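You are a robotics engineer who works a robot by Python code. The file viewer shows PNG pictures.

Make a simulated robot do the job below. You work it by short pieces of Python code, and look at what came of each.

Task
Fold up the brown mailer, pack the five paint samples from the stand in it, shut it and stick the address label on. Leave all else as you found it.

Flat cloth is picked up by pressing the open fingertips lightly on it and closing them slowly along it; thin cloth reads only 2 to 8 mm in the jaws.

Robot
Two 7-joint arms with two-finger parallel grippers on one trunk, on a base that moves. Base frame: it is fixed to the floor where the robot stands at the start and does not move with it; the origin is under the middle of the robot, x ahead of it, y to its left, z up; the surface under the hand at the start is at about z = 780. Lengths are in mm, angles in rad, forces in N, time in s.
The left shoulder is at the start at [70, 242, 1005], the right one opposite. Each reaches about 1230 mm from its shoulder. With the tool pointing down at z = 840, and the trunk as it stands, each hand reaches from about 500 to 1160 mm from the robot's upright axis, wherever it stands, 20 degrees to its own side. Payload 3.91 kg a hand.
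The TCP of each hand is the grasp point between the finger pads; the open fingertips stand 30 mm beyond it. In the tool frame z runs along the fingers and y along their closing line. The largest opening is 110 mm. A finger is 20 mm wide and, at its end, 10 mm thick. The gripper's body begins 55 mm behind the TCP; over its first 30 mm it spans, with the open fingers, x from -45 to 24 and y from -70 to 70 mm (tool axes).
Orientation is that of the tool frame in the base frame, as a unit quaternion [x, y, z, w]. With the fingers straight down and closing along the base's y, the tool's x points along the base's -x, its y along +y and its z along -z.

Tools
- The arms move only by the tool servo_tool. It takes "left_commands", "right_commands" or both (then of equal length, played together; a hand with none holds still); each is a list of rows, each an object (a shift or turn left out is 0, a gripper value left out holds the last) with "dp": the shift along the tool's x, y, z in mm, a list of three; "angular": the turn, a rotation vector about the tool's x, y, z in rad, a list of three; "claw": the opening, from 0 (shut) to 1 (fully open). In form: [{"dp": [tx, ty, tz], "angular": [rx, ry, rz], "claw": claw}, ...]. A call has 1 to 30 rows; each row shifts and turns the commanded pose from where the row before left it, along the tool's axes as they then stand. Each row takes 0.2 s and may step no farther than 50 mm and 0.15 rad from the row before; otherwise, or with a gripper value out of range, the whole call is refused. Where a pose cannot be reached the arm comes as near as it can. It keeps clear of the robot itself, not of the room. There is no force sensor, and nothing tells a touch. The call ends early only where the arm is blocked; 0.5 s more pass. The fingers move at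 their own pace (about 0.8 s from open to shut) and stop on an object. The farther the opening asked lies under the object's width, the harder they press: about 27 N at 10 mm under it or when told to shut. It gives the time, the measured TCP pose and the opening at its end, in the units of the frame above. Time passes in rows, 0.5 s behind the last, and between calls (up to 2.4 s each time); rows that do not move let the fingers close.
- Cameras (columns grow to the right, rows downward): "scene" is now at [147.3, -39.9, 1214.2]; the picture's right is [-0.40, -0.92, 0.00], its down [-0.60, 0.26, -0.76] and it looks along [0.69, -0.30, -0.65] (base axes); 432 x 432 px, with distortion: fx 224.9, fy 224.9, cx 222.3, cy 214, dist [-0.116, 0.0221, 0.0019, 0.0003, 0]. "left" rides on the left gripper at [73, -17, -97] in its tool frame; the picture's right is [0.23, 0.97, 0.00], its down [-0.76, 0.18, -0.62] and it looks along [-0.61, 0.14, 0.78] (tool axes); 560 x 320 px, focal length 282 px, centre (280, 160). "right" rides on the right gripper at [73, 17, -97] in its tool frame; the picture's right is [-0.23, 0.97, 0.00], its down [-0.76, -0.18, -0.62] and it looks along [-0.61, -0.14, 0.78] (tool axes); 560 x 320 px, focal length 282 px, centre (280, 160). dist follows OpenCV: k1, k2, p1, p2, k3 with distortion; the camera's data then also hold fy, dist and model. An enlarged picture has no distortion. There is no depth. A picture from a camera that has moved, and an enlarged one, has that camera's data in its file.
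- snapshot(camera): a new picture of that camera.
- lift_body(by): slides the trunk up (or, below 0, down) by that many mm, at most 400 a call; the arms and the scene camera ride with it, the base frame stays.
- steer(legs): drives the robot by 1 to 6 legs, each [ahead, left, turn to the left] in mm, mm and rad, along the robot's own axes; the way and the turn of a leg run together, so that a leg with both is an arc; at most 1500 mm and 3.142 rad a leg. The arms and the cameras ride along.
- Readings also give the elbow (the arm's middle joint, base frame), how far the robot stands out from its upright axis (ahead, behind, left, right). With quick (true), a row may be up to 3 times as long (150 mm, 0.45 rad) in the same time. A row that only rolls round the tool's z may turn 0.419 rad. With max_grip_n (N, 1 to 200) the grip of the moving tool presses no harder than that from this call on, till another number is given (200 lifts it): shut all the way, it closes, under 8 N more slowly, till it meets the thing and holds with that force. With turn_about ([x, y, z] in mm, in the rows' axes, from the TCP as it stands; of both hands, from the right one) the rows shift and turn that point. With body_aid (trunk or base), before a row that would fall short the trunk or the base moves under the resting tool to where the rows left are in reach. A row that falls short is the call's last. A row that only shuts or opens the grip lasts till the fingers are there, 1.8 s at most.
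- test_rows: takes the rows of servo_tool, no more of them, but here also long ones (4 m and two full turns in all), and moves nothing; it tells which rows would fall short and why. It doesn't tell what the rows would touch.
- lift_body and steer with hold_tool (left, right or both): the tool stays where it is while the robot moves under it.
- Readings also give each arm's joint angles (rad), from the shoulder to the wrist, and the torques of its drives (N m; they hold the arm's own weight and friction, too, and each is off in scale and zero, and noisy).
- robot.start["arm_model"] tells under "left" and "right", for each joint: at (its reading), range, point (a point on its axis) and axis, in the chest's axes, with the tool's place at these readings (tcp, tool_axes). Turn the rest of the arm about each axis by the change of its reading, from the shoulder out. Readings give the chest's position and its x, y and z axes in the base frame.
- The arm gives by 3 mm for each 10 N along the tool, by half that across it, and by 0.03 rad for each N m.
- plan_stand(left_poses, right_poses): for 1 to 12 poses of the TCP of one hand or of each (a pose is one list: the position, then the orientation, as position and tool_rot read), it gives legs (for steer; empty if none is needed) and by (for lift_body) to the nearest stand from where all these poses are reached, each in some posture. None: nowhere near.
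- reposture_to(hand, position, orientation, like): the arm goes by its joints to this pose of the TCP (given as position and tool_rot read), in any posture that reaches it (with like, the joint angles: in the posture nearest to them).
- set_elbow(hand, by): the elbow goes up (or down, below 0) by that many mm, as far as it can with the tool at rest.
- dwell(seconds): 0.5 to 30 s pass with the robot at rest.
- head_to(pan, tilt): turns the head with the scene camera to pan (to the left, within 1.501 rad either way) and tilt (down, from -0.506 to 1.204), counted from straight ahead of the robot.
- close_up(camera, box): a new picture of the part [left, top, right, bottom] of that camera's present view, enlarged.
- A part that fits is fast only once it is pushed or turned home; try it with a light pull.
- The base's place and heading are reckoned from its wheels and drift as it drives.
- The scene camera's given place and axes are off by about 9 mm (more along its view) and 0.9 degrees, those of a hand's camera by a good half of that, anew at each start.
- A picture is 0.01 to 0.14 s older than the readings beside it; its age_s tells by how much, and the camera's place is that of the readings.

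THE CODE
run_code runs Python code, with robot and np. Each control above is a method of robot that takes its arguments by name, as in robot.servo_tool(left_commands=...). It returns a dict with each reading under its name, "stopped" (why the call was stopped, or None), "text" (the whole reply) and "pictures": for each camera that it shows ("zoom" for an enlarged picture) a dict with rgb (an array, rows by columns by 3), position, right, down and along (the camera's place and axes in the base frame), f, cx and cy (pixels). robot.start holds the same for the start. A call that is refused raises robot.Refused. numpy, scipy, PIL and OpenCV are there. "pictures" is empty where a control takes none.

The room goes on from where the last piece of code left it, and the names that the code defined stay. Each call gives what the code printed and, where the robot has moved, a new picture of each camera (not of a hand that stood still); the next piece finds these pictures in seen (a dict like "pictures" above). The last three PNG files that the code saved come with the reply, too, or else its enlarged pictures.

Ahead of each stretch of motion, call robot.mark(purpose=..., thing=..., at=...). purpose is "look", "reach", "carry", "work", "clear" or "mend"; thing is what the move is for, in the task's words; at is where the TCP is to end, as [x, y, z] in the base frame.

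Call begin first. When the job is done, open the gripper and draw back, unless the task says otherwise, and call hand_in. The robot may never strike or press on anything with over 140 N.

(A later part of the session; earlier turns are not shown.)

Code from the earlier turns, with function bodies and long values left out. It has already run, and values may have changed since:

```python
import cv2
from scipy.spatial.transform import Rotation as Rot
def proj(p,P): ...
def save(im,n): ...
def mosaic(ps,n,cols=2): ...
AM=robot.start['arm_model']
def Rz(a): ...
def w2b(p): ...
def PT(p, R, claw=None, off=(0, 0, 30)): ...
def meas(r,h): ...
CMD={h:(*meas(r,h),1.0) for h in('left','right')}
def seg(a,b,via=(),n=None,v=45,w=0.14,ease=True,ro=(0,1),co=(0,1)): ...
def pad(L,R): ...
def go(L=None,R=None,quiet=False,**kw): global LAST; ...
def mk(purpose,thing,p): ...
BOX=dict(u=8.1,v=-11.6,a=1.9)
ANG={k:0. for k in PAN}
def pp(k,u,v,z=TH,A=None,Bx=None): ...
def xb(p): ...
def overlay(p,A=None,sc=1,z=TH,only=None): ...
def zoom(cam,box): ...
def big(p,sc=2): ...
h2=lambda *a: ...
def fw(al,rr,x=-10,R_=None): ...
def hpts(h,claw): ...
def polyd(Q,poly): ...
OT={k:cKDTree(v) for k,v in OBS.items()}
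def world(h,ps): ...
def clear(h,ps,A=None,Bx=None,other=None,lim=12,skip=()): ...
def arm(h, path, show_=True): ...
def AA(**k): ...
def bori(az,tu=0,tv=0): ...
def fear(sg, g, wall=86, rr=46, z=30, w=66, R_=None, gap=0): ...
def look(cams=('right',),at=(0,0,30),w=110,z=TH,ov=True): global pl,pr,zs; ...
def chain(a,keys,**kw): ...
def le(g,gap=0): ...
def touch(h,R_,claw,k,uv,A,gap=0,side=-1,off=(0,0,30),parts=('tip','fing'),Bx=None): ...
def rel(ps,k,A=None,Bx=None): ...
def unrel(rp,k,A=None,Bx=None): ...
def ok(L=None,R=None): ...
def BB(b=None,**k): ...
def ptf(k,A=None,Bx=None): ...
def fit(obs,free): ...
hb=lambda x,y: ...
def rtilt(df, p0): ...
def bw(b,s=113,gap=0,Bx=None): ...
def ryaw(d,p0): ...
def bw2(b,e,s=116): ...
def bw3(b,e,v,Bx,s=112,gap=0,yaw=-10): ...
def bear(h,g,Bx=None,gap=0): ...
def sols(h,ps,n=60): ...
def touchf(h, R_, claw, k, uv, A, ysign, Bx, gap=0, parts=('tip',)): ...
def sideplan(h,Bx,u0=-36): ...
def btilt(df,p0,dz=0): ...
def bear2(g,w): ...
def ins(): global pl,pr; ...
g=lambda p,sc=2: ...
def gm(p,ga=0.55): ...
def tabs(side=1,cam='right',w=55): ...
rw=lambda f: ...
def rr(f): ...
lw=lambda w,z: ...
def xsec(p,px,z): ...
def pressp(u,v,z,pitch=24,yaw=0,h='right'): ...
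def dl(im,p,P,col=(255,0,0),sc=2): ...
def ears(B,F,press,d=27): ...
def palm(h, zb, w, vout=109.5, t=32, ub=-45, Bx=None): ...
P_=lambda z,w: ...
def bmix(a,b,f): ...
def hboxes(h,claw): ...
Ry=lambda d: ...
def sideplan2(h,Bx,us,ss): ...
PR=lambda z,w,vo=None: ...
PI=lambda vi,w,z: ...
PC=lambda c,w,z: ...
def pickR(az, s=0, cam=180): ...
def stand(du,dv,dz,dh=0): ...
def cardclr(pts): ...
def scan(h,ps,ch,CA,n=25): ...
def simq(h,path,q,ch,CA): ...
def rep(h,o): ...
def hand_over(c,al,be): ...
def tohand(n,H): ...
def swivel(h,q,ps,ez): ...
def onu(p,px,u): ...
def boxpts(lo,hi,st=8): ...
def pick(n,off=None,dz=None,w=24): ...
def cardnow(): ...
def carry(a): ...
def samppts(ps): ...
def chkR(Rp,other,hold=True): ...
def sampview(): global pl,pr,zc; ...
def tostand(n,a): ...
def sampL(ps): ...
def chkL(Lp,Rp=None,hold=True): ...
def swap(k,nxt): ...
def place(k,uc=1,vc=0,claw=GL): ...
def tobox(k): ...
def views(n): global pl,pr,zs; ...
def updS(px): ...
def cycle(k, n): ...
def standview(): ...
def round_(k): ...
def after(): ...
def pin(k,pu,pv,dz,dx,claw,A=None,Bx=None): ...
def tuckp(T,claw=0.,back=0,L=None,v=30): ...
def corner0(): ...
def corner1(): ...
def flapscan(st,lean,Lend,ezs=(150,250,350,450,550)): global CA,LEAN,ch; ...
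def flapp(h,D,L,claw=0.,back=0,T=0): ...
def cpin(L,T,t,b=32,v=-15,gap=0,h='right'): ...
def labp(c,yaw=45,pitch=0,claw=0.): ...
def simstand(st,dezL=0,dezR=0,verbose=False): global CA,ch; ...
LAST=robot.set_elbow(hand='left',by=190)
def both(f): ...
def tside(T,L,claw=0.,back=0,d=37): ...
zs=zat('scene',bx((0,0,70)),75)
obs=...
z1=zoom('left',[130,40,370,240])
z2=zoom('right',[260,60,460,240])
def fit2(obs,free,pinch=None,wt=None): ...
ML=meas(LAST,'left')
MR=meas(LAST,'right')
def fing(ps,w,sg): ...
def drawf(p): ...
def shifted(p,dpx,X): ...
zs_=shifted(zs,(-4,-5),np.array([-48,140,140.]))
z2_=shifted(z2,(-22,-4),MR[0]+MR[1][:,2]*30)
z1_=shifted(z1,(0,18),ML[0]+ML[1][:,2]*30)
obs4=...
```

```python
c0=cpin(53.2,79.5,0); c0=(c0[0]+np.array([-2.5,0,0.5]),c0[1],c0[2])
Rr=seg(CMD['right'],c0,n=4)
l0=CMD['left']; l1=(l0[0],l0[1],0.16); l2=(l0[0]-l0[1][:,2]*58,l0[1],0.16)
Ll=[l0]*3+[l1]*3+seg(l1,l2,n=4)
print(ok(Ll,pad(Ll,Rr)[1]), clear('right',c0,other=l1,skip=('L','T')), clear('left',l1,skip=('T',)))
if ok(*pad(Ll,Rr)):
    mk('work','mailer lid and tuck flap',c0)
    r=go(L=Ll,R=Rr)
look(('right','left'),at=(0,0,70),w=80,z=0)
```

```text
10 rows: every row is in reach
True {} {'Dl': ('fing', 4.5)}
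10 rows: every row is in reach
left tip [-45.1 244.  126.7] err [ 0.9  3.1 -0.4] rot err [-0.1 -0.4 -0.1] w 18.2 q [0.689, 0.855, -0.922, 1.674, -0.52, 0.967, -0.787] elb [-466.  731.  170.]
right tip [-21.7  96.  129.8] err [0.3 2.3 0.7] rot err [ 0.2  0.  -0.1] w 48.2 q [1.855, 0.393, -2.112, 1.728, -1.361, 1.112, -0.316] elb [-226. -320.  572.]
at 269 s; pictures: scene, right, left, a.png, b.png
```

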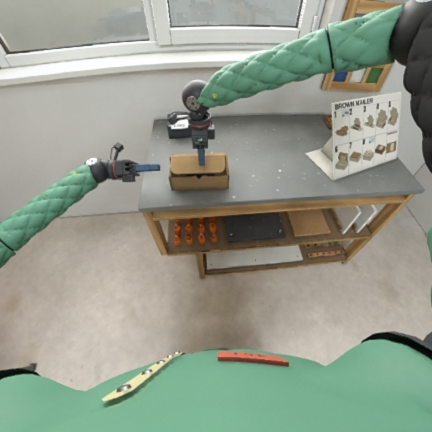

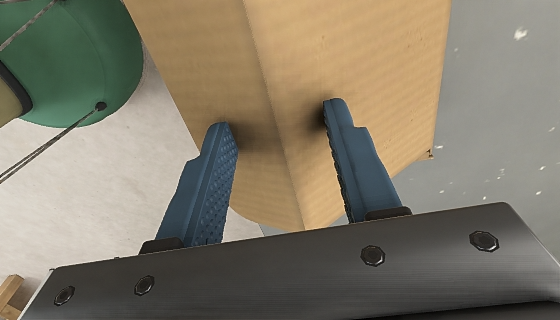

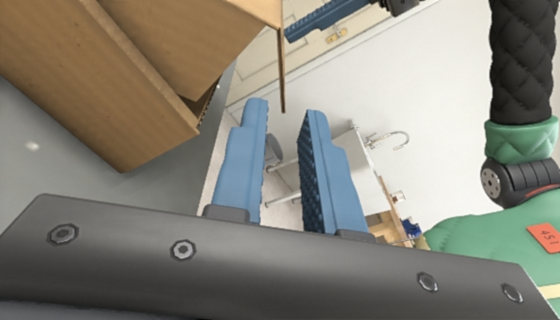

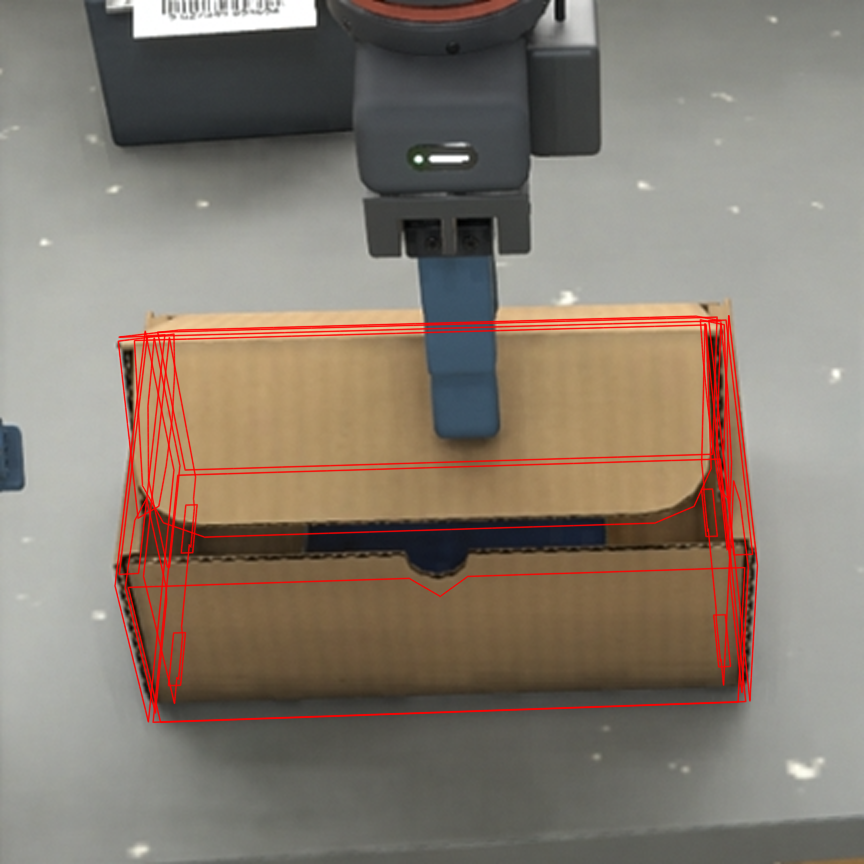

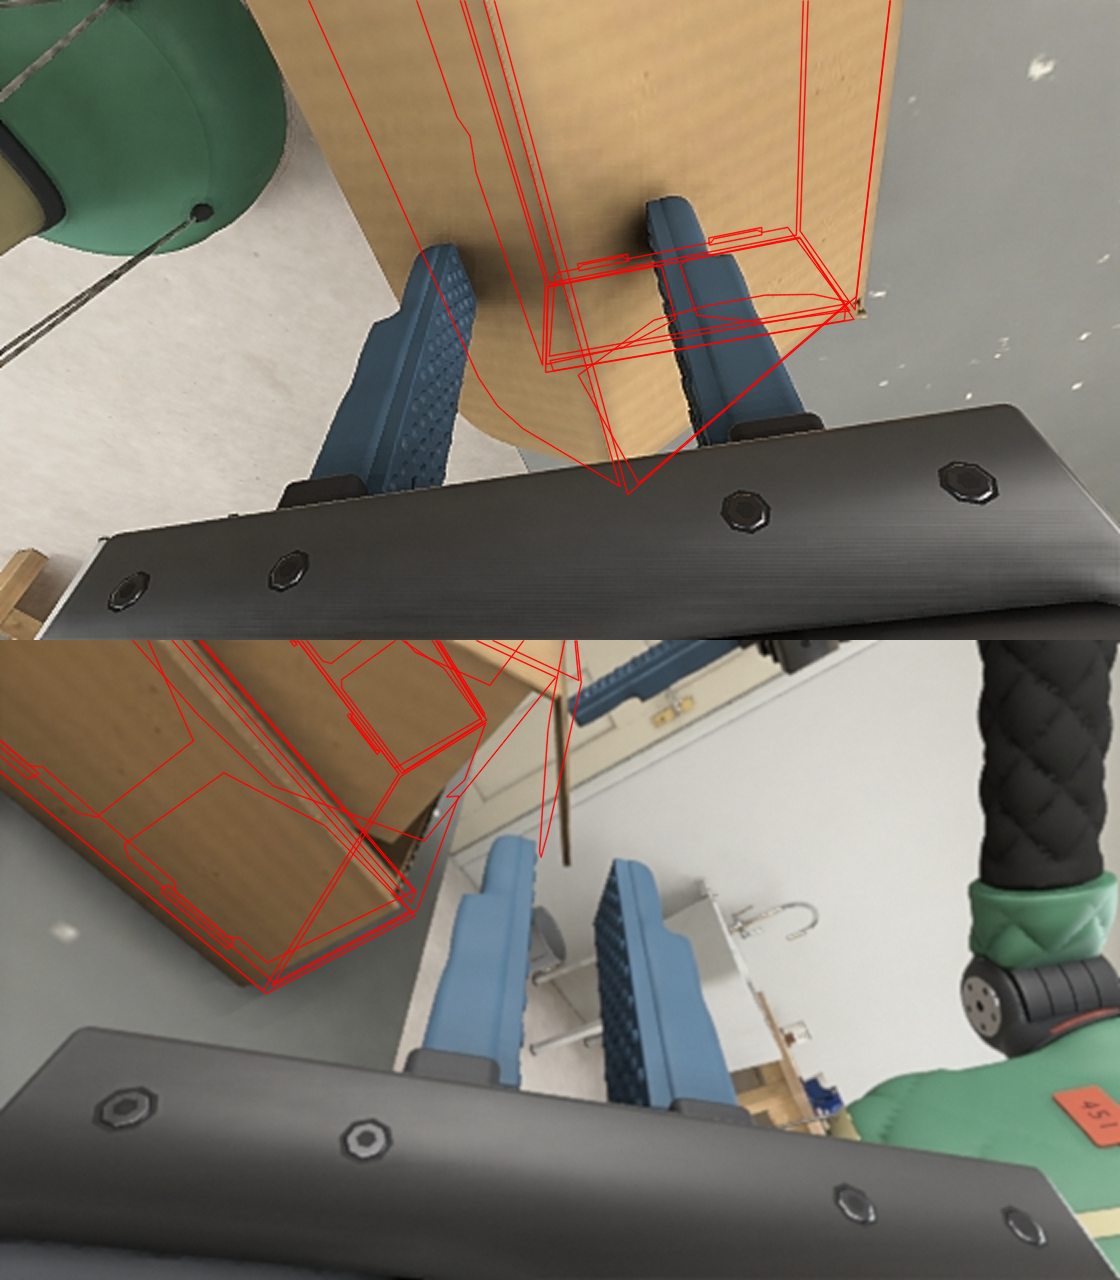

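```python
z1=zoom('left',[90,0,330,180]); z2=zoom('right',[140,60,460,240])
save(big(zs),'a.png'); mosaic([big(z2),cv2.resize(gm(z1,0.7),None,fx=2,fy=2,interpolation=cv2.INTER_CUBIC)],'b.png',1)
```

```text
at 269 s; pictures: a.png, b.png
```

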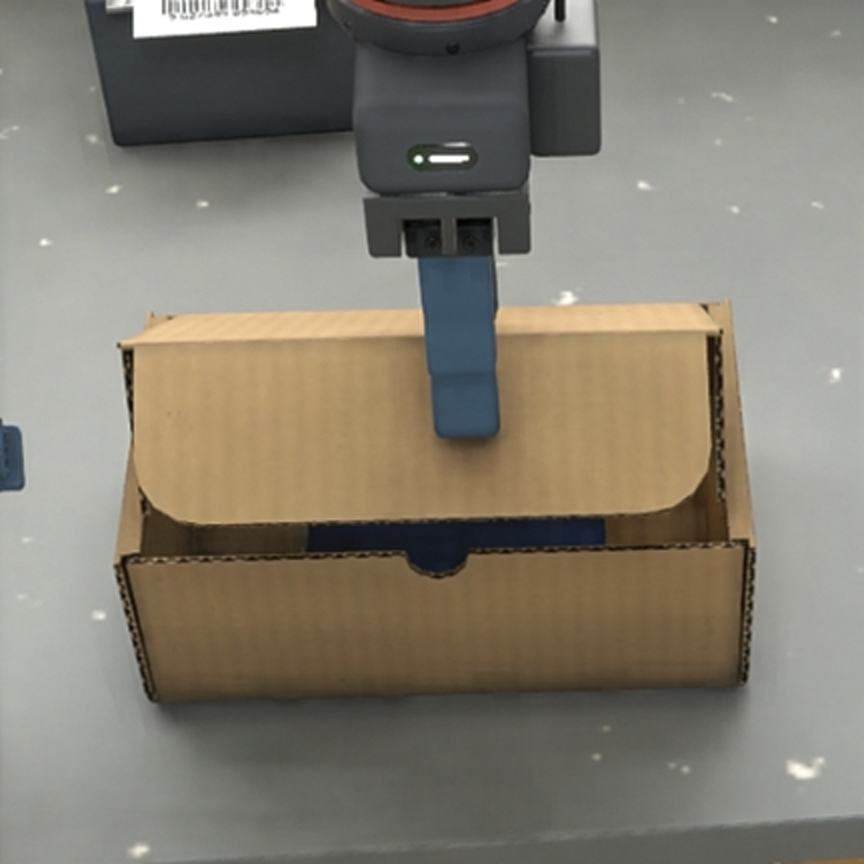

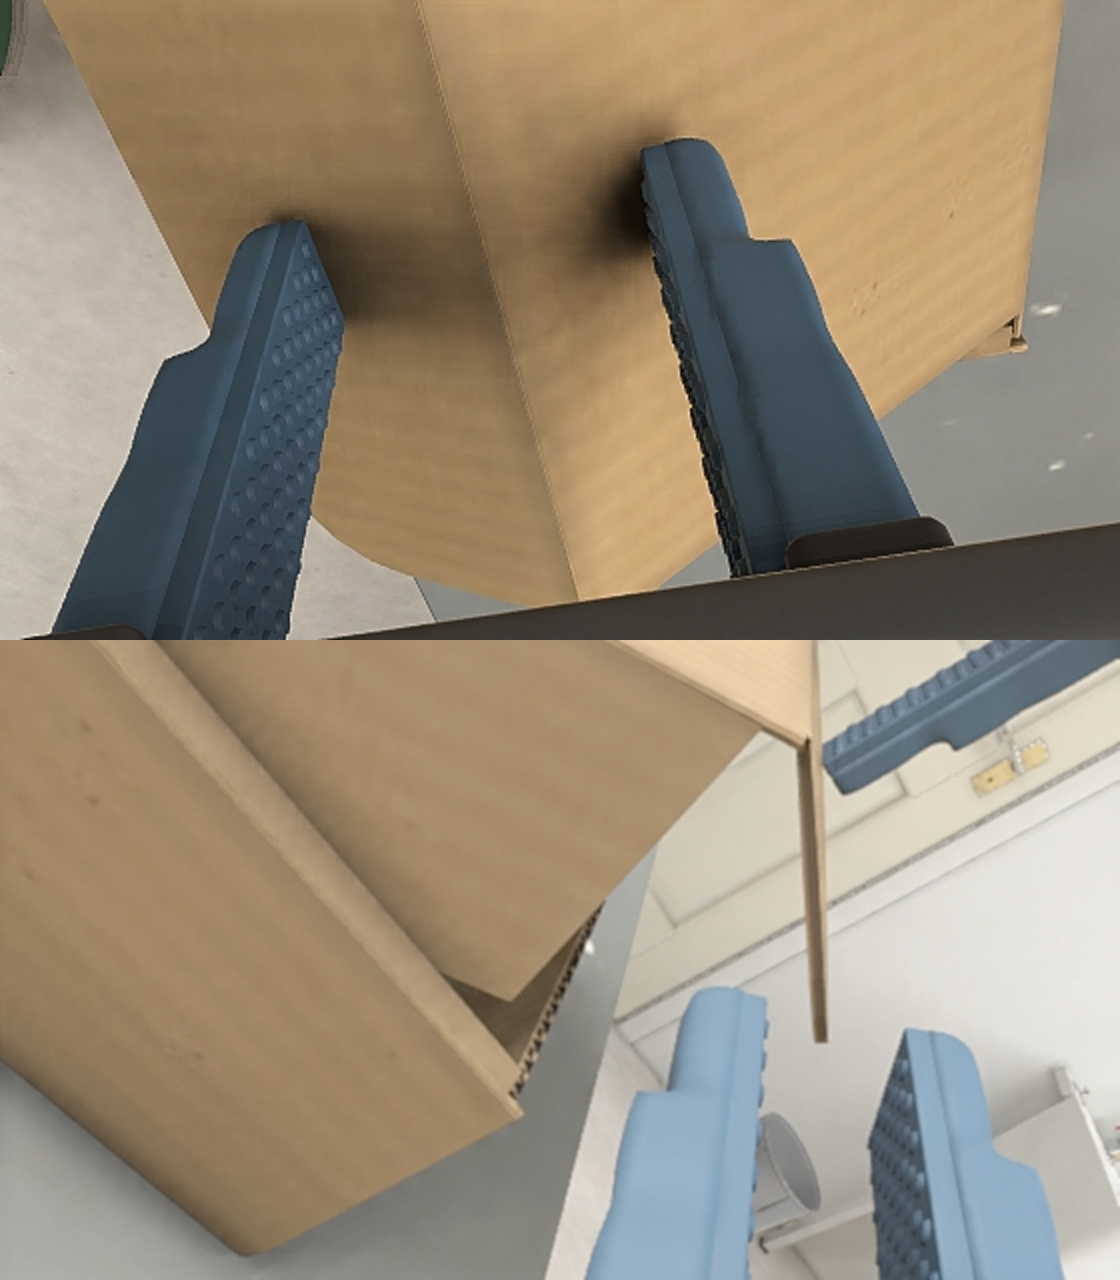

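```python
ML=meas(LAST,'left'); MR=meas(LAST,'right')
def cal(p,cam):
    q=dict(p); d={'scene':(-1.2,-1.5),'right':(-3.2,-0.6),'left':(0,2.9)}[cam]; q['position']=p['position']-(p['right']*d[0]+p['down']*d[1]); return q
zs_,z1_,z2_=cal(zs,'scene'),cal(z1,'left'),cal(z2,'right')
obs=[(zs_,'F',(-134,105,0),h2(129,562)),(zs_,'F',(-134,-105,0),h2(744,546)),(zs_,'F',(-66.5,105,0),h2(158,702)),(zs_,'F',(-66.5,-105,0),h2(741,686)),
(zs_,'L',(262,97,0),h2(119,345)),(zs_,'L',(262,-97,0),h2(722,330)),(zs_,'T',(325,73,0),h2(196,523)),(zs_,'T',(325,-73,0),h2(658,512)),
(z2_,'Or',(67.5,-176,0),h2(1028,346)),(z2_,'L',(133,-97,0),h2(1011,318)),
(z1_,'L',(262,97,1.5),hb(805,745)),(z1_,'Dl',(236,155.5,0),hb(511,1001)),(z1_,'Ol',(-67.5,176,0),hb(523,1114)),(z1_,'Ol',(-67.5,108,0),hb(250,1255)),(z1_,'T',(325,75,1.5),hb(821,1042))]
fit2(obs,['u','v','a','L','T','B','Dl'])
def contacts(ps,w):
    for sg in(1,-1):
        X=ps[0]+ps[1]@np.array([0,sg*w/2,29.5])
        for k in 'LT':
            R,t=ptf(k); print(sg,k,((X-t)@R).round(1),end='  ')
        print()
contacts(MR,48.2); print(pp('L',262,0,0), xb(pp('T',325,0,0)))
save(overlay(zs_,sc=2,z=0),'a.png'); mosaic([overlay(z2_,sc=2,z=0),overlay(z1_,sc=2,z=0)],'b.png',1)
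```

```text
{'u': 23.4, 'v': 105.7, 'a': -2.7, 'L': 54.1, 'T': 59.8, 'B': 91.7, 'Dl': 86.8} res [ 0.2  0.9 -0.6  0.7  1.3 -0.7 -2.  -1.1  1.1 -1.  -0.6 -0.6  0.3  1.1 -1.   0.7 -1.3  1.3  1.3 -1.1 -1.   0.1  1.3  0.7 -0.5 -1.1  0.8 -0.7  0.8  0.1]
1 L [237.7 -11.6  -2.2]  1 T [246.7 -11.6  20.6]  
-1 L [277.6 -11.8  24.9]  -1 T [290.2 -11.8  -0.2]  
[-18.34 107.61 142.13] [-100.07   -0.    115.1 ]
at 269 s; pictures: a.png, b.png
```

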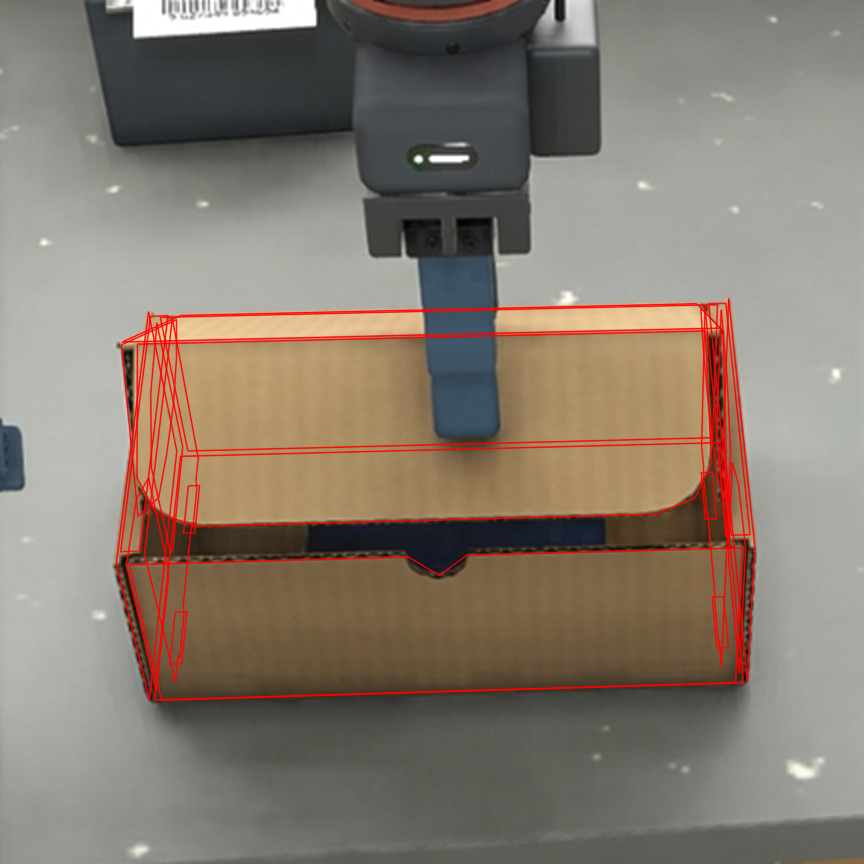

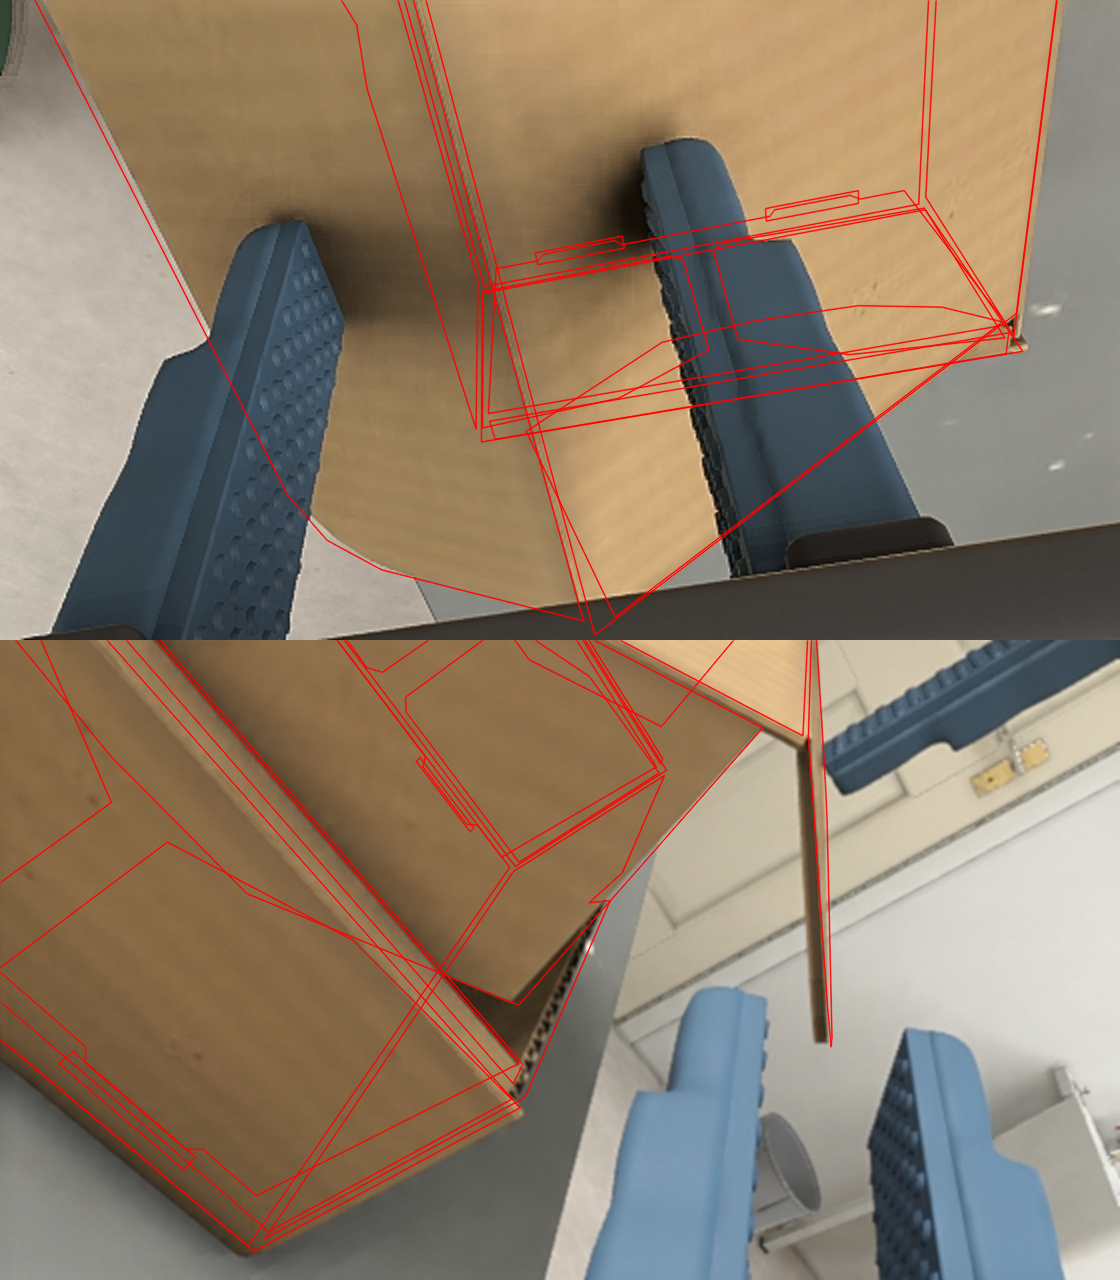

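```python
from scipy.optimize import linprog
def feas(L,T,a,b,mu,k=3.,mt=0.5):
    Lr=np.radians(L); el=np.array([-np.sin(Lr),np.cos(Lr)]); et=np.array([-np.sin(Lr+np.radians(T)),np.cos(Lr+np.radians(T))])
    nl=np.array([-el[1],el[0]]); nt=np.array([-et[1],et[0]])  # inward normals
    C=129*el; P1=C+b*et; P2=C-a*el; cr=lambda p,f:p[0]*f[1]-p[1]*f[0]
    MT=k*(T-0.55*(max(T,83)-12)); ML=k*(L-0.55*(L-12))
    D=[nt,et,nl,el]; P=[P1,P1,P2,P2]
    Aeq=[[b,0,0,0],[cr(p,d) for p,d in zip(P,D)]]; beq=[MT,ML]
    Fx=np.array([d[0] for d in D]); Fz=np.array([d[1] for d in D])
    A=[[-mu,1,0,0],[-mu,-1,0,0],[0,0,-mu,1],[0,0,-mu,-1],Fx+mt*Fz,-Fx+mt*Fz]; bb=[0,0,0,0,mt*2.4,mt*2.4]
    return linprog([0,0,1,0],A_ub=A,b_ub=bb,A_eq=Aeq,b_eq=beq,bounds=[(0,None),(None,None),(0,None),(None,None)]).status==0
for a in(24,40,55,70):
    print(a,[next((round(m,2) for m in np.arange(0.1,2.5,0.05) if feas(55,T,a,28.5,m)),None) for T in(60,65,70,77,83,95,112)])
def mp(L,T,a,b=28.5,v=-12,dw=0):
    A=AA(L=L,T=T,B=90); P1=pp('T',262+b,v,0,A); P2=pp('L',262-a,v,0,A); y=(P2-P1); w=np.linalg.norm(y); y/=w
    x=Rz(np.radians(BOX['a']))@np.array([0,1.,0]); R_=np.stack([x,y,np.cross(x,y)],1)
    return PT((P1+P2)/2,R_,(w+dw)/110,off=(0,0,29.5))
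for L,T in[(55.8,60),(55,85),(55,112),(68,112)]:
    c=mp(L,T,55); print(L,T,c[0].round(1),round(c[2]*110,1),np.degrees(np.arctan2(c[1][0,2],-c[1][2,2])).round(1),xb(pp('T',325,0,0,AA(L=L,T=T,B=90))).round(1))
print(CMD['right'])
```

```text
24 [np.float64(0.5), np.float64(0.7), np.float64(0.8), np.float64(0.8), np.float64(0.75), np.float64(0.6), np.float64(0.4)]
40 [np.float64(0.5), np.float64(0.6), np.float64(0.65), np.float64(0.65), np.float64(0.6), np.float64(0.45), np.float64(0.3)]
55 [np.float64(0.5), np.float64(0.55), np.float64(0.6), np.float64(0.55), np.float64(0.5), np.float64(0.35), np.float64(0.2)]
70 [np.float64(0.5), np.float64(0.5), np.float64(0.5), np.float64(0.5), np.float64(0.45), np.float64(0.25), np.float64(0.1)]
55.8 60 [ -0.5  94.8 149. ] 74.9 -14.4 [-98.    0.  114.7]
55 85 [  0.7  94.7 145.9] 65.9 -8.2 [-81.2   0.   95. ]
55 112 [  3.9  94.6 142.9] 53.7 -3.1 [-55.2  -0.   81.3]
68 112 [-10.7  95.2 121.9] 53.7 9.8 [-55.    0.   53.7]
(array([-22.  ,  93.69, 159.15]), array([[ 0.04,  1.  , -0.  ],
       [ 1.  , -0.04,  0.  ],
       [ 0.  , -0.  , -1.  ]]), np.float64(0.43181818181818216))
at 269 s; pictures: none, as the robot has not moved
```

```python
ERR=MR[0]-CMD['right'][0]; print(ERR)
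def mp(L,T,a,b=28.3,v=-11.7,dw=0,gap=0):
    A=AA(L=L-(ANG['B']-90),T=T); P1=pp('T',262+b,v,0,A); P2=pp('L',262-a,v,-gap,A); y=(P2-P1); w=np.linalg.norm(y); y/=w
    x=Rz(np.radians(BOX['a']))@np.array([0,1.,0]); R_=np.stack([x,y,np.cross(x,y)],1)
    return PT((P1+P2)/2-ERR,R_,(w+dw)/110,off=(0,0,29.5))
Rr=[mp(55.8,60,a,gap=g,dw=-0.7) for a,g in[(29,3),(35,3.5),(42,3.5),(49,3),(55,2)]]
Rr+=[mp(55.6,T,55,dw=d) for T,d in[(64,-2.2),(73,-2.6),(82,-3),(91,-3),(99,-3),(106,-3),(112,-3.3)]]
for c in [CMD['right']]+Rr: print(c[0].round(1),round(c[2]*110,1),np.degrees(np.arctan2(c[1][0,2],-c[1][2,2])).round(1))
nxt=[mp(L,112,55,dw=-3.3) for L in(59,63,68)]
print(ok(None,Rr+nxt))
if ok(None,Rr):
    mk('work','mailer tuck flap',Rr[-1]); r=go(R=Rr)
ANG.update(L=55.6-(ANG['B']-90),T=112)
look(('right','left'),at=(0,0,70),w=80,z=0)
```

```text
[0.34 2.27 0.65]
[-22.   93.7 159.1] 47.5 -0.0
[-19.   93.6 157.9] 51.9 -1.7
[-14.9  93.5 156.3] 57.3 -4.5
[-10.5  93.2 154.2] 63.4 -7.6
[ -6.2  93.1 151.8] 69.6 -10.5
[ -2.8  92.9 149.4] 74.7 -13.0
[ -2.5  92.9 147.9] 71.3 -13.5
[ -2.7  92.9 146.3] 67.8 -10.9
[ -2.4  92.9 144.8] 64.0 -8.5
[ -1.8  92.8 143.5] 60.3 -6.4
[ -1.   92.8 142.6] 56.8 -4.7
[ -0.1  92.8 141.9] 53.5 -3.6
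[  0.9  92.7 141.4] 50.4 -2.8
15 rows: every row is in reach
True
12 rows: every row is in reach
left tip [-45.4 243.6 126.2] err [ 0.6  2.6 -0.9] rot err [-0.1 -0.4 -0.1] w 18.2 q [0.688, 0.855, -0.922, 1.674, -0.522, 0.969, -0.789] elb [-466.  731.  170.]
right tip [ -0.8  94.8 110.9] err [-0.3  1.9 -0.5] rot err [0.4 0.  0. ] w 50.2 q [1.81, 0.379, -2.103, 1.642, -1.312, 1.129, -0.391] elb [-219. -311.  548.]
at 272 s; pictures: scene, right, a.png, b.png
```

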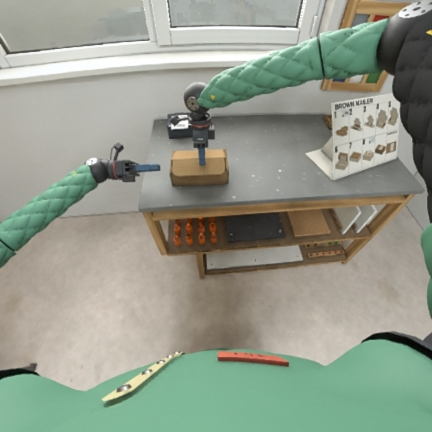

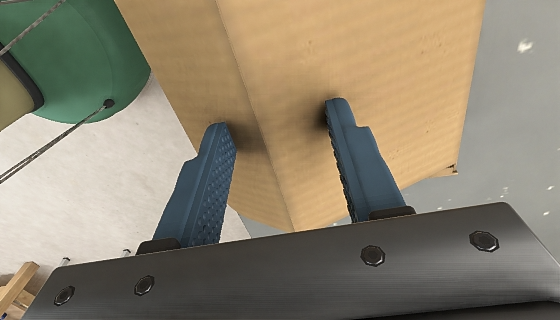

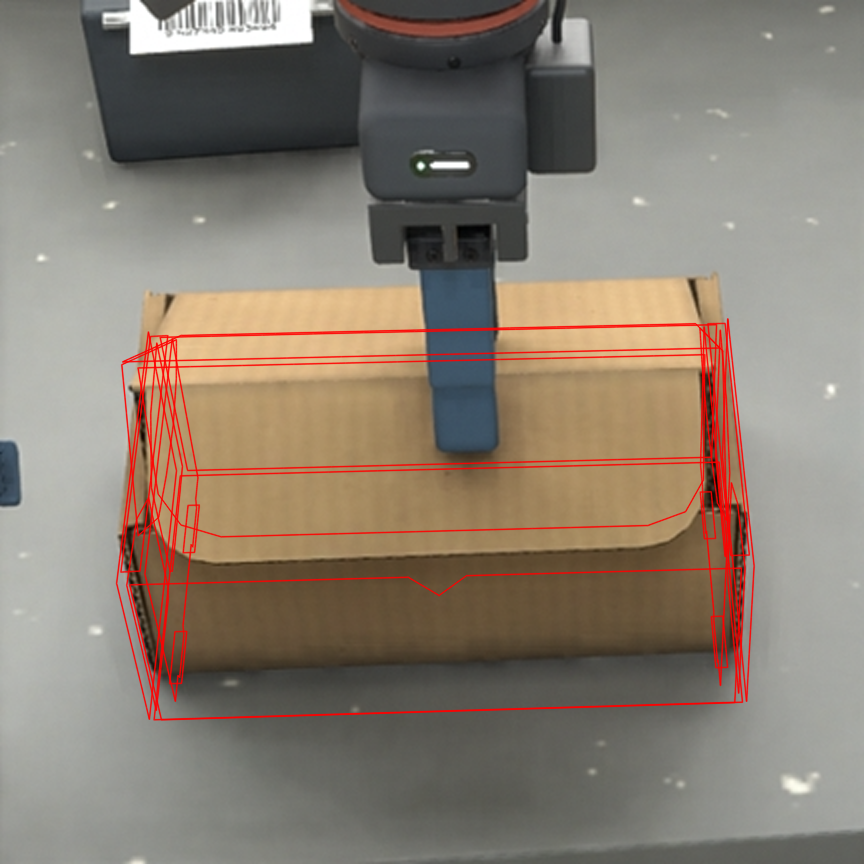

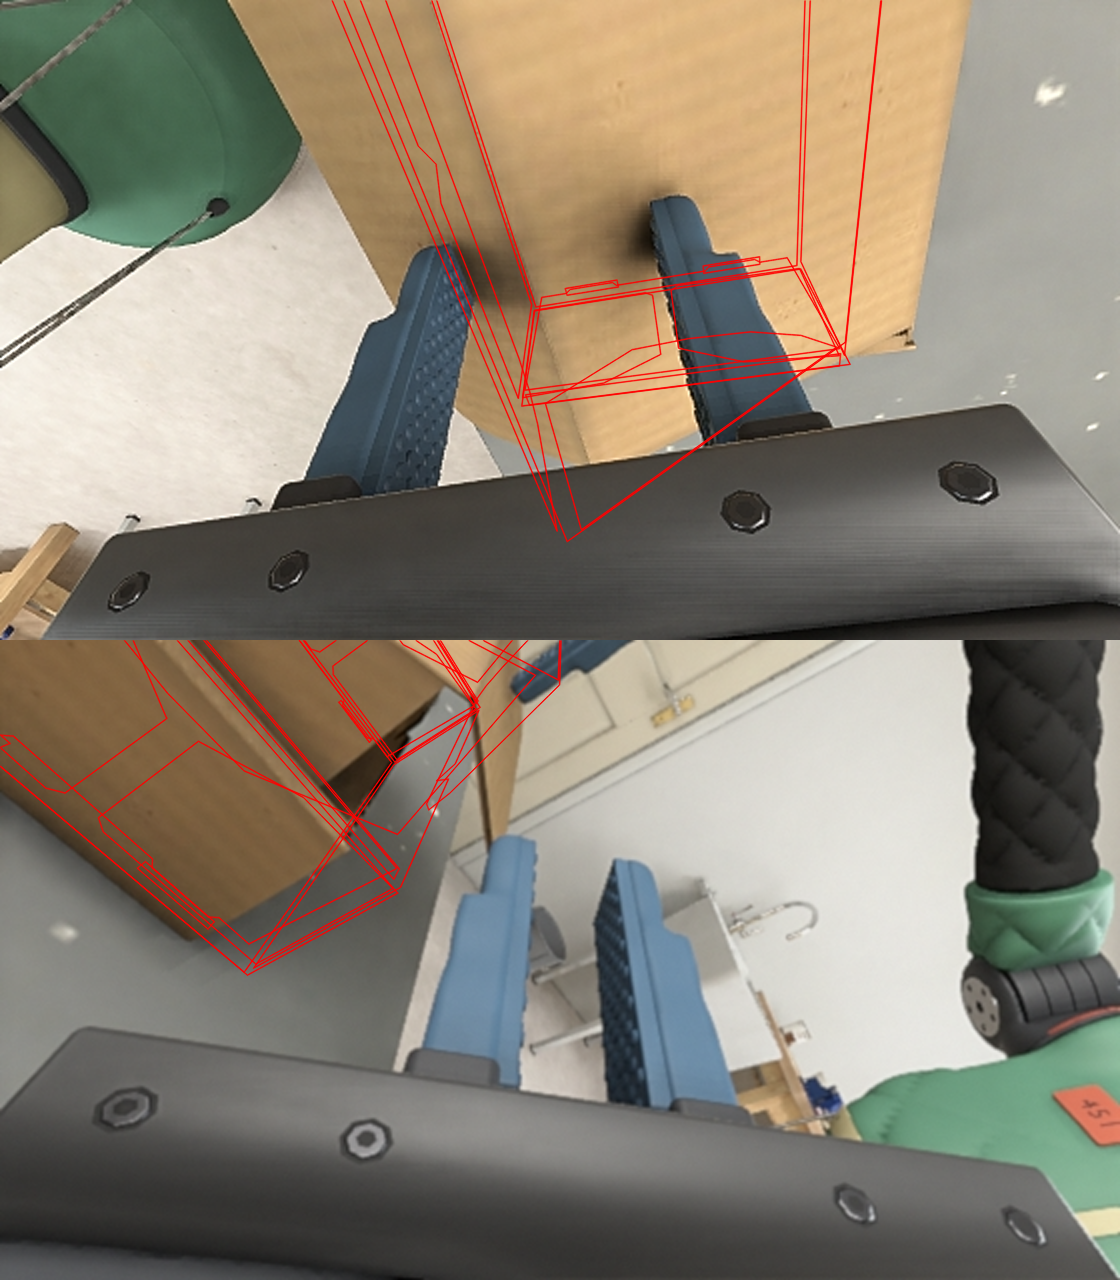

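```python
z1=zoom('left',[60,0,300,170]); z2=zoom('right',[140,60,470,240])
save(big(zs),'a.png'); mosaic([big(z2),cv2.resize(gm(z1,0.7),None,fx=2,fy=2,interpolation=cv2.INTER_CUBIC)],'b.png',1)
```

```text
at 272 s; pictures: a.png, b.png
```

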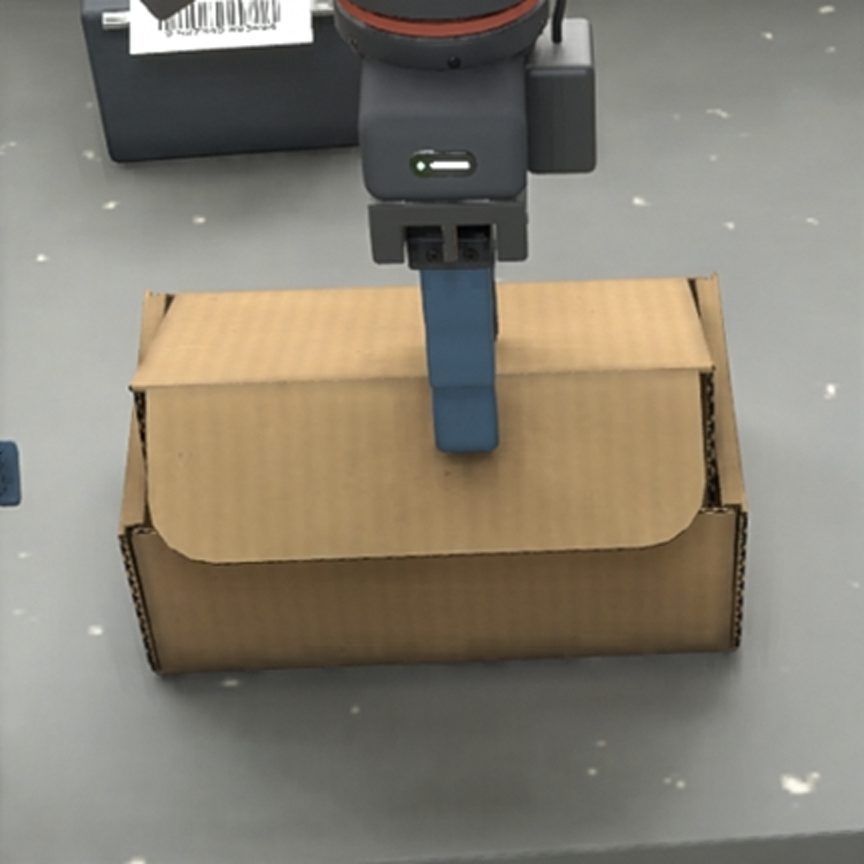

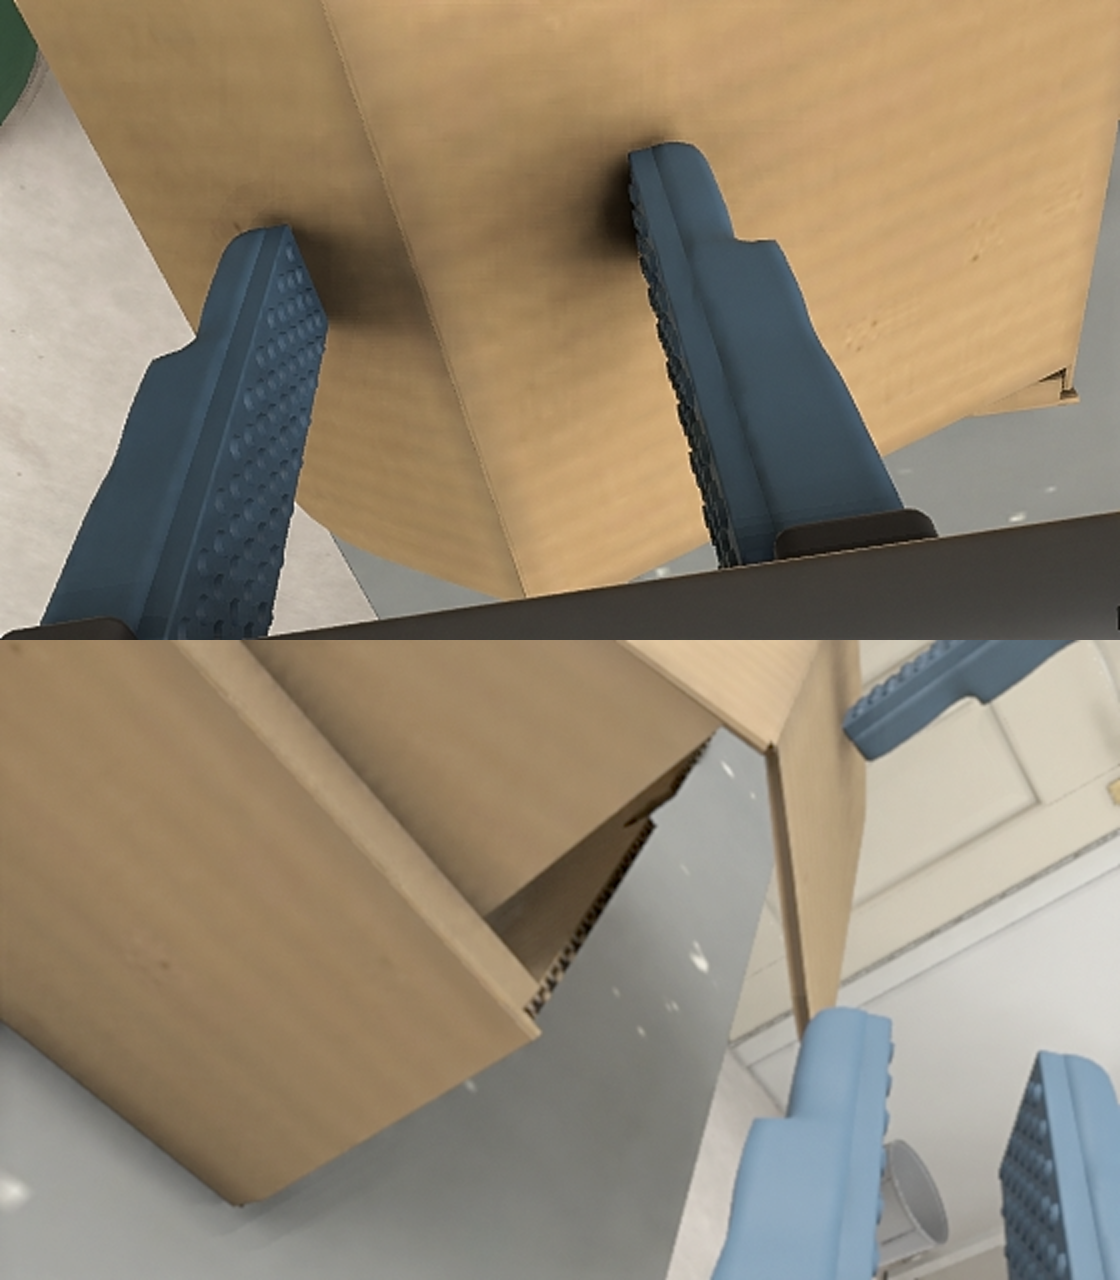

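```python
ML=meas(LAST,'left'); MR=meas(LAST,'right')
zs_,z1_,z2_=cal(zs,'scene'),cal(z1,'left'),cal(z2,'right')
obs=[(zs_,'F',(-134,105,0),h2(133,532)),(zs_,'F',(-134,-105,0),h2(737,513)),(zs_,'F',(-66.5,105,0),h2(163,672)),(zs_,'F',(-66.5,-105,0),h2(733,651)),
(zs_,'L',(262,97,0),h2(130,388)),(zs_,'L',(262,-97,0),h2(714,368)),(zs_,'T',(325,73,0),h2(212,563)),(zs_,'T',(325,-73,0),h2(650,548)),
(z2_,'Or',(67.5,-176,0),h2(1080,397)),(z2_,'L',(133,-97,0),h2(1063,370)),
(z1_,'L',(262,97,1.5),hb(770,749)),(z1_,'Ol',(-67.5,176,0),hb(542,1034)),(z1_,'Ol',(-67.5,108,0),hb(243,1206))]
ANG.update(L=66,T=58)
fit2(obs,['u','v','a','L','T','B'])
contacts(MR,50.2); print(pp('L',262,0,0), xb(pp('T',325,0,0)))
save(overlay(zs_,sc=2,z=0),'a.png'); mosaic([overlay(z2_,sc=2,z=0),overlay(z1_,sc=2,z=0)],'b.png',1)
print(OT.keys())
```

```text
{'u': 47.6, 'v': 105.3, 'a': -1.7, 'L': 63.3, 'T': 49.7, 'B': 92.5} res [ 0.1  1.3 -1.  -0.2  0.4 -0.2 -1.9 -1.1  0.9 -0.5 -0.5 -0.6 -1.   0.6  0.8 -0.2 -0.9  1.8  0.4 -0.6  0.2  0.8 -0.5 -1.1  1.1 -0.8]
1 L [228.6 -12.2  -1.7]  1 T [238.1 -12.2  24.9]  
-1 L [275.3 -11.4  16.6]  -1 T [282.2 -11.4   1.1]  
[ -6.53 106.85 122.37] [-112.13    0.     95.15]
dict_keys(['card', 'disp', 'board', 'sill'])
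at 272 s; pictures: a.png, b.png
```

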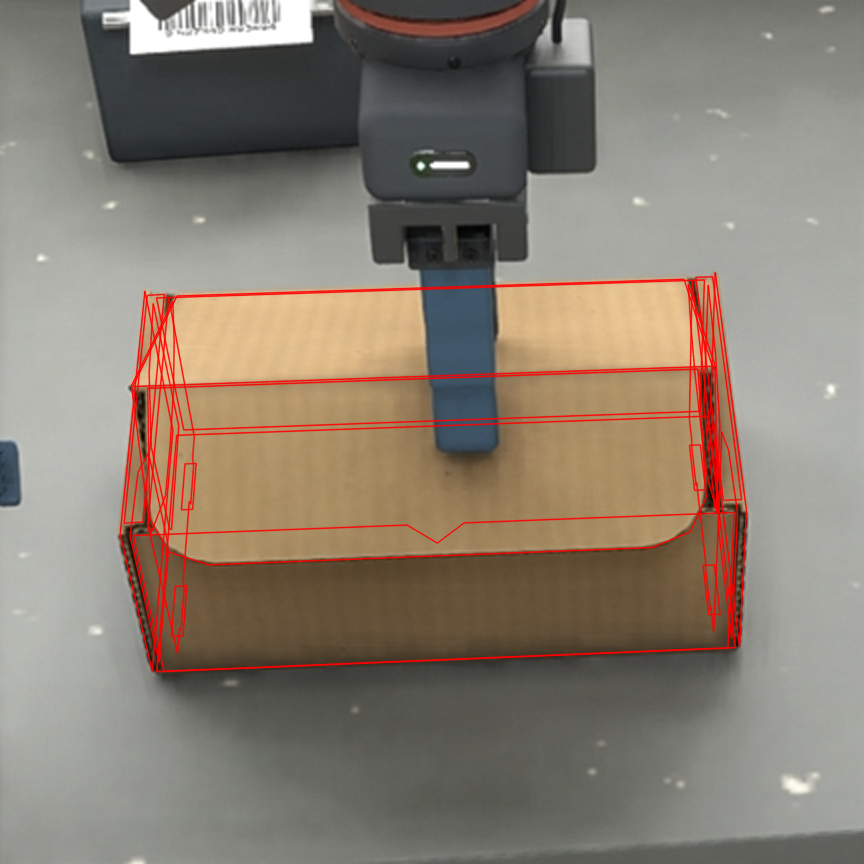

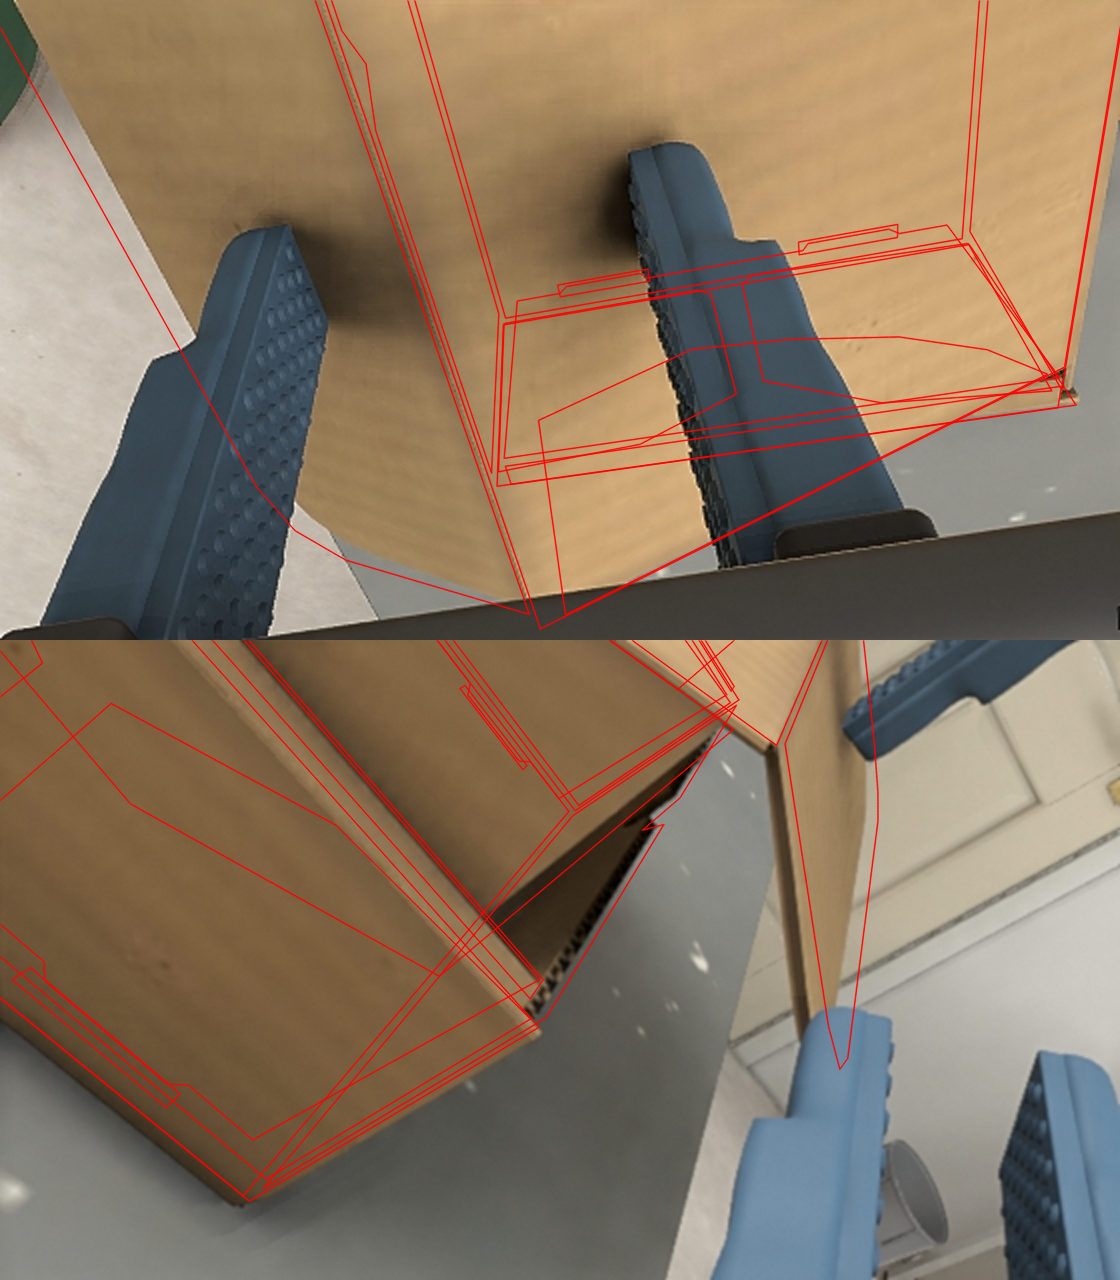

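```python
ANG.update(T=52)
ch=np.array(LAST['chest position']); CA=LAST['chest axes']; qL=np.array(LAST['left_joint angles']); qR=np.array(LAST['right_joint angles'])
print(np.array(AM['left']['range']).T)
def stopR(pitch,lean):
    z=np.array([0,-np.cos(np.radians(pitch)),-np.sin(np.radians(pitch))]); x=np.array([1.,0,0])
    R_=np.stack([x,np.cross(z,x),z],1)
    return Rz(np.radians(BOX['a']))@R_@Rot.from_rotvec([0,-np.radians(lean),0]).as_matrix()
A53=AA(L=50,T=100)
for pitch,lean in[(30,10),(30,20),(45,15),(45,22),(60,22),(75,22),(20,15)]:
    R_=stopR(pitch,lean); s=touch('left',R_,0.,'B',(66+33,-5),ANG,gap=0.5)
    path=seg(CMD['left'],s,via=[np.array([150,300,150.])])
    print(pitch,lean,(s[0]+30*R_[:,2]).round(1),R_[:,2].round(2),clear('left',s,A53,other=CMD['right'],skip=('B',)))
    rep('left',simq('left',path,qL,ch,CA))
```

```text
[[-1.15 -0.4  -2.57  0.03 -2.86 -2.01 -3.  ]
 [ 2.97  2.57  2.57  2.51  2.86  2.01  3.  ]]
30 10 [124.   98.1  34.9] [-0.2  -0.85 -0.49] {'L': ('block', -1.2), 'Bel': ('body', 4.9), 'Dl': ('block', -0.8), 'Ol': ('body', 1.0), 'Sl': ('block', 6.0), 'Il': ('body', 5.9), 'disp': ('cam', 25)}
left err 0.0 card 634 margins [1.8  0.83 1.15 0.88 2.06 0.87 2.27] q end [ 1.17  0.43 -1.41  1.05 -0.8   1.14  0.12] elb end [-249.  541.  249.]
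30 20 [123.5  98.1  34.9] [-0.37 -0.8  -0.47] {'L': ('block', 3.0), 'Bel': ('block', 11.7), 'Dl': ('block', 7.1), 'Ol': ('block', 9.9), 'Sl': ('block', 8.0), 'Il': ('block', 8.0), 'disp': ('cam', 6)}
left err 0.0 card 626 margins [1.78 0.74 1.16 0.84 2.09 0.63 2.27] q end [ 1.19  0.34 -1.41  0.87 -0.77  1.38  0.06] elb end [-232.  494.  252.]
45 15 [123.7  98.1  34.9] [-0.28 -0.68 -0.68] {'L': ('fing', 10.0), 'Ol': ('body', 10.0), 'disp': ('cam', 21)}
left err 0.0 card 603 margins [1.7  0.78 1.04 0.87 1.92 0.76 2.27] q end [ 1.27  0.38 -1.52  1.02 -0.94  1.24  0.28] elb end [-225.  515.  291.]
45 22 [123.3  98.1  34.9] [-0.39 -0.64 -0.66] {'disp': ('cam', 5)}
left err 0.0 card 601 margins [1.7  0.71 1.05 0.85 1.96 0.6  2.27] q end [ 1.27  0.31 -1.52  0.89 -0.9   1.4   0.23] elb end [-215.  481.  289.]
60 22 [123.2  98.1  34.9] [-0.39 -0.45 -0.8 ] {'disp': ('cam', 16)}
left err 0.0 card 556 margins [1.62 0.68 0.95 0.87 1.82 0.57 2.27] q end [ 1.35  0.28 -1.62  0.91 -1.04  1.43  0.4 ] elb end [-202.  462.  322.]
75 22 [123.   98.1  34.9] [-0.38 -0.23 -0.9 ] {'disp': ('cam', 25)}
left err 0.0 card 506 margins [1.56 0.62 0.86 0.86 1.7  0.5  2.27] q end [ 1.4   0.22 -1.71  0.89 -1.16  1.51  0.55] elb end [-190.  430.  349.]
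20 15 [123.8  98.1  34.9] [-0.28 -0.9  -0.33] {'L': ('block', -1.0), 'Bel': ('block', -0.1), 'Dl': ('block', 0.6), 'Ol': ('block', -1.0), 'Sl': ('block', -1.1), 'Il': ('block', -1.0), 'table': ('rail', 9.5), 'disp': ('cam', 14)}
left err 0.0 card 640 margins [1.85 0.77 1.23 0.88 2.19 0.71 2.27] q end [ 1.12  0.37 -1.33  0.91 -0.68  1.29 -0.03] elb end [-250.  512.  223.]
at 272 s; pictures: none, as the robot has not moved
```

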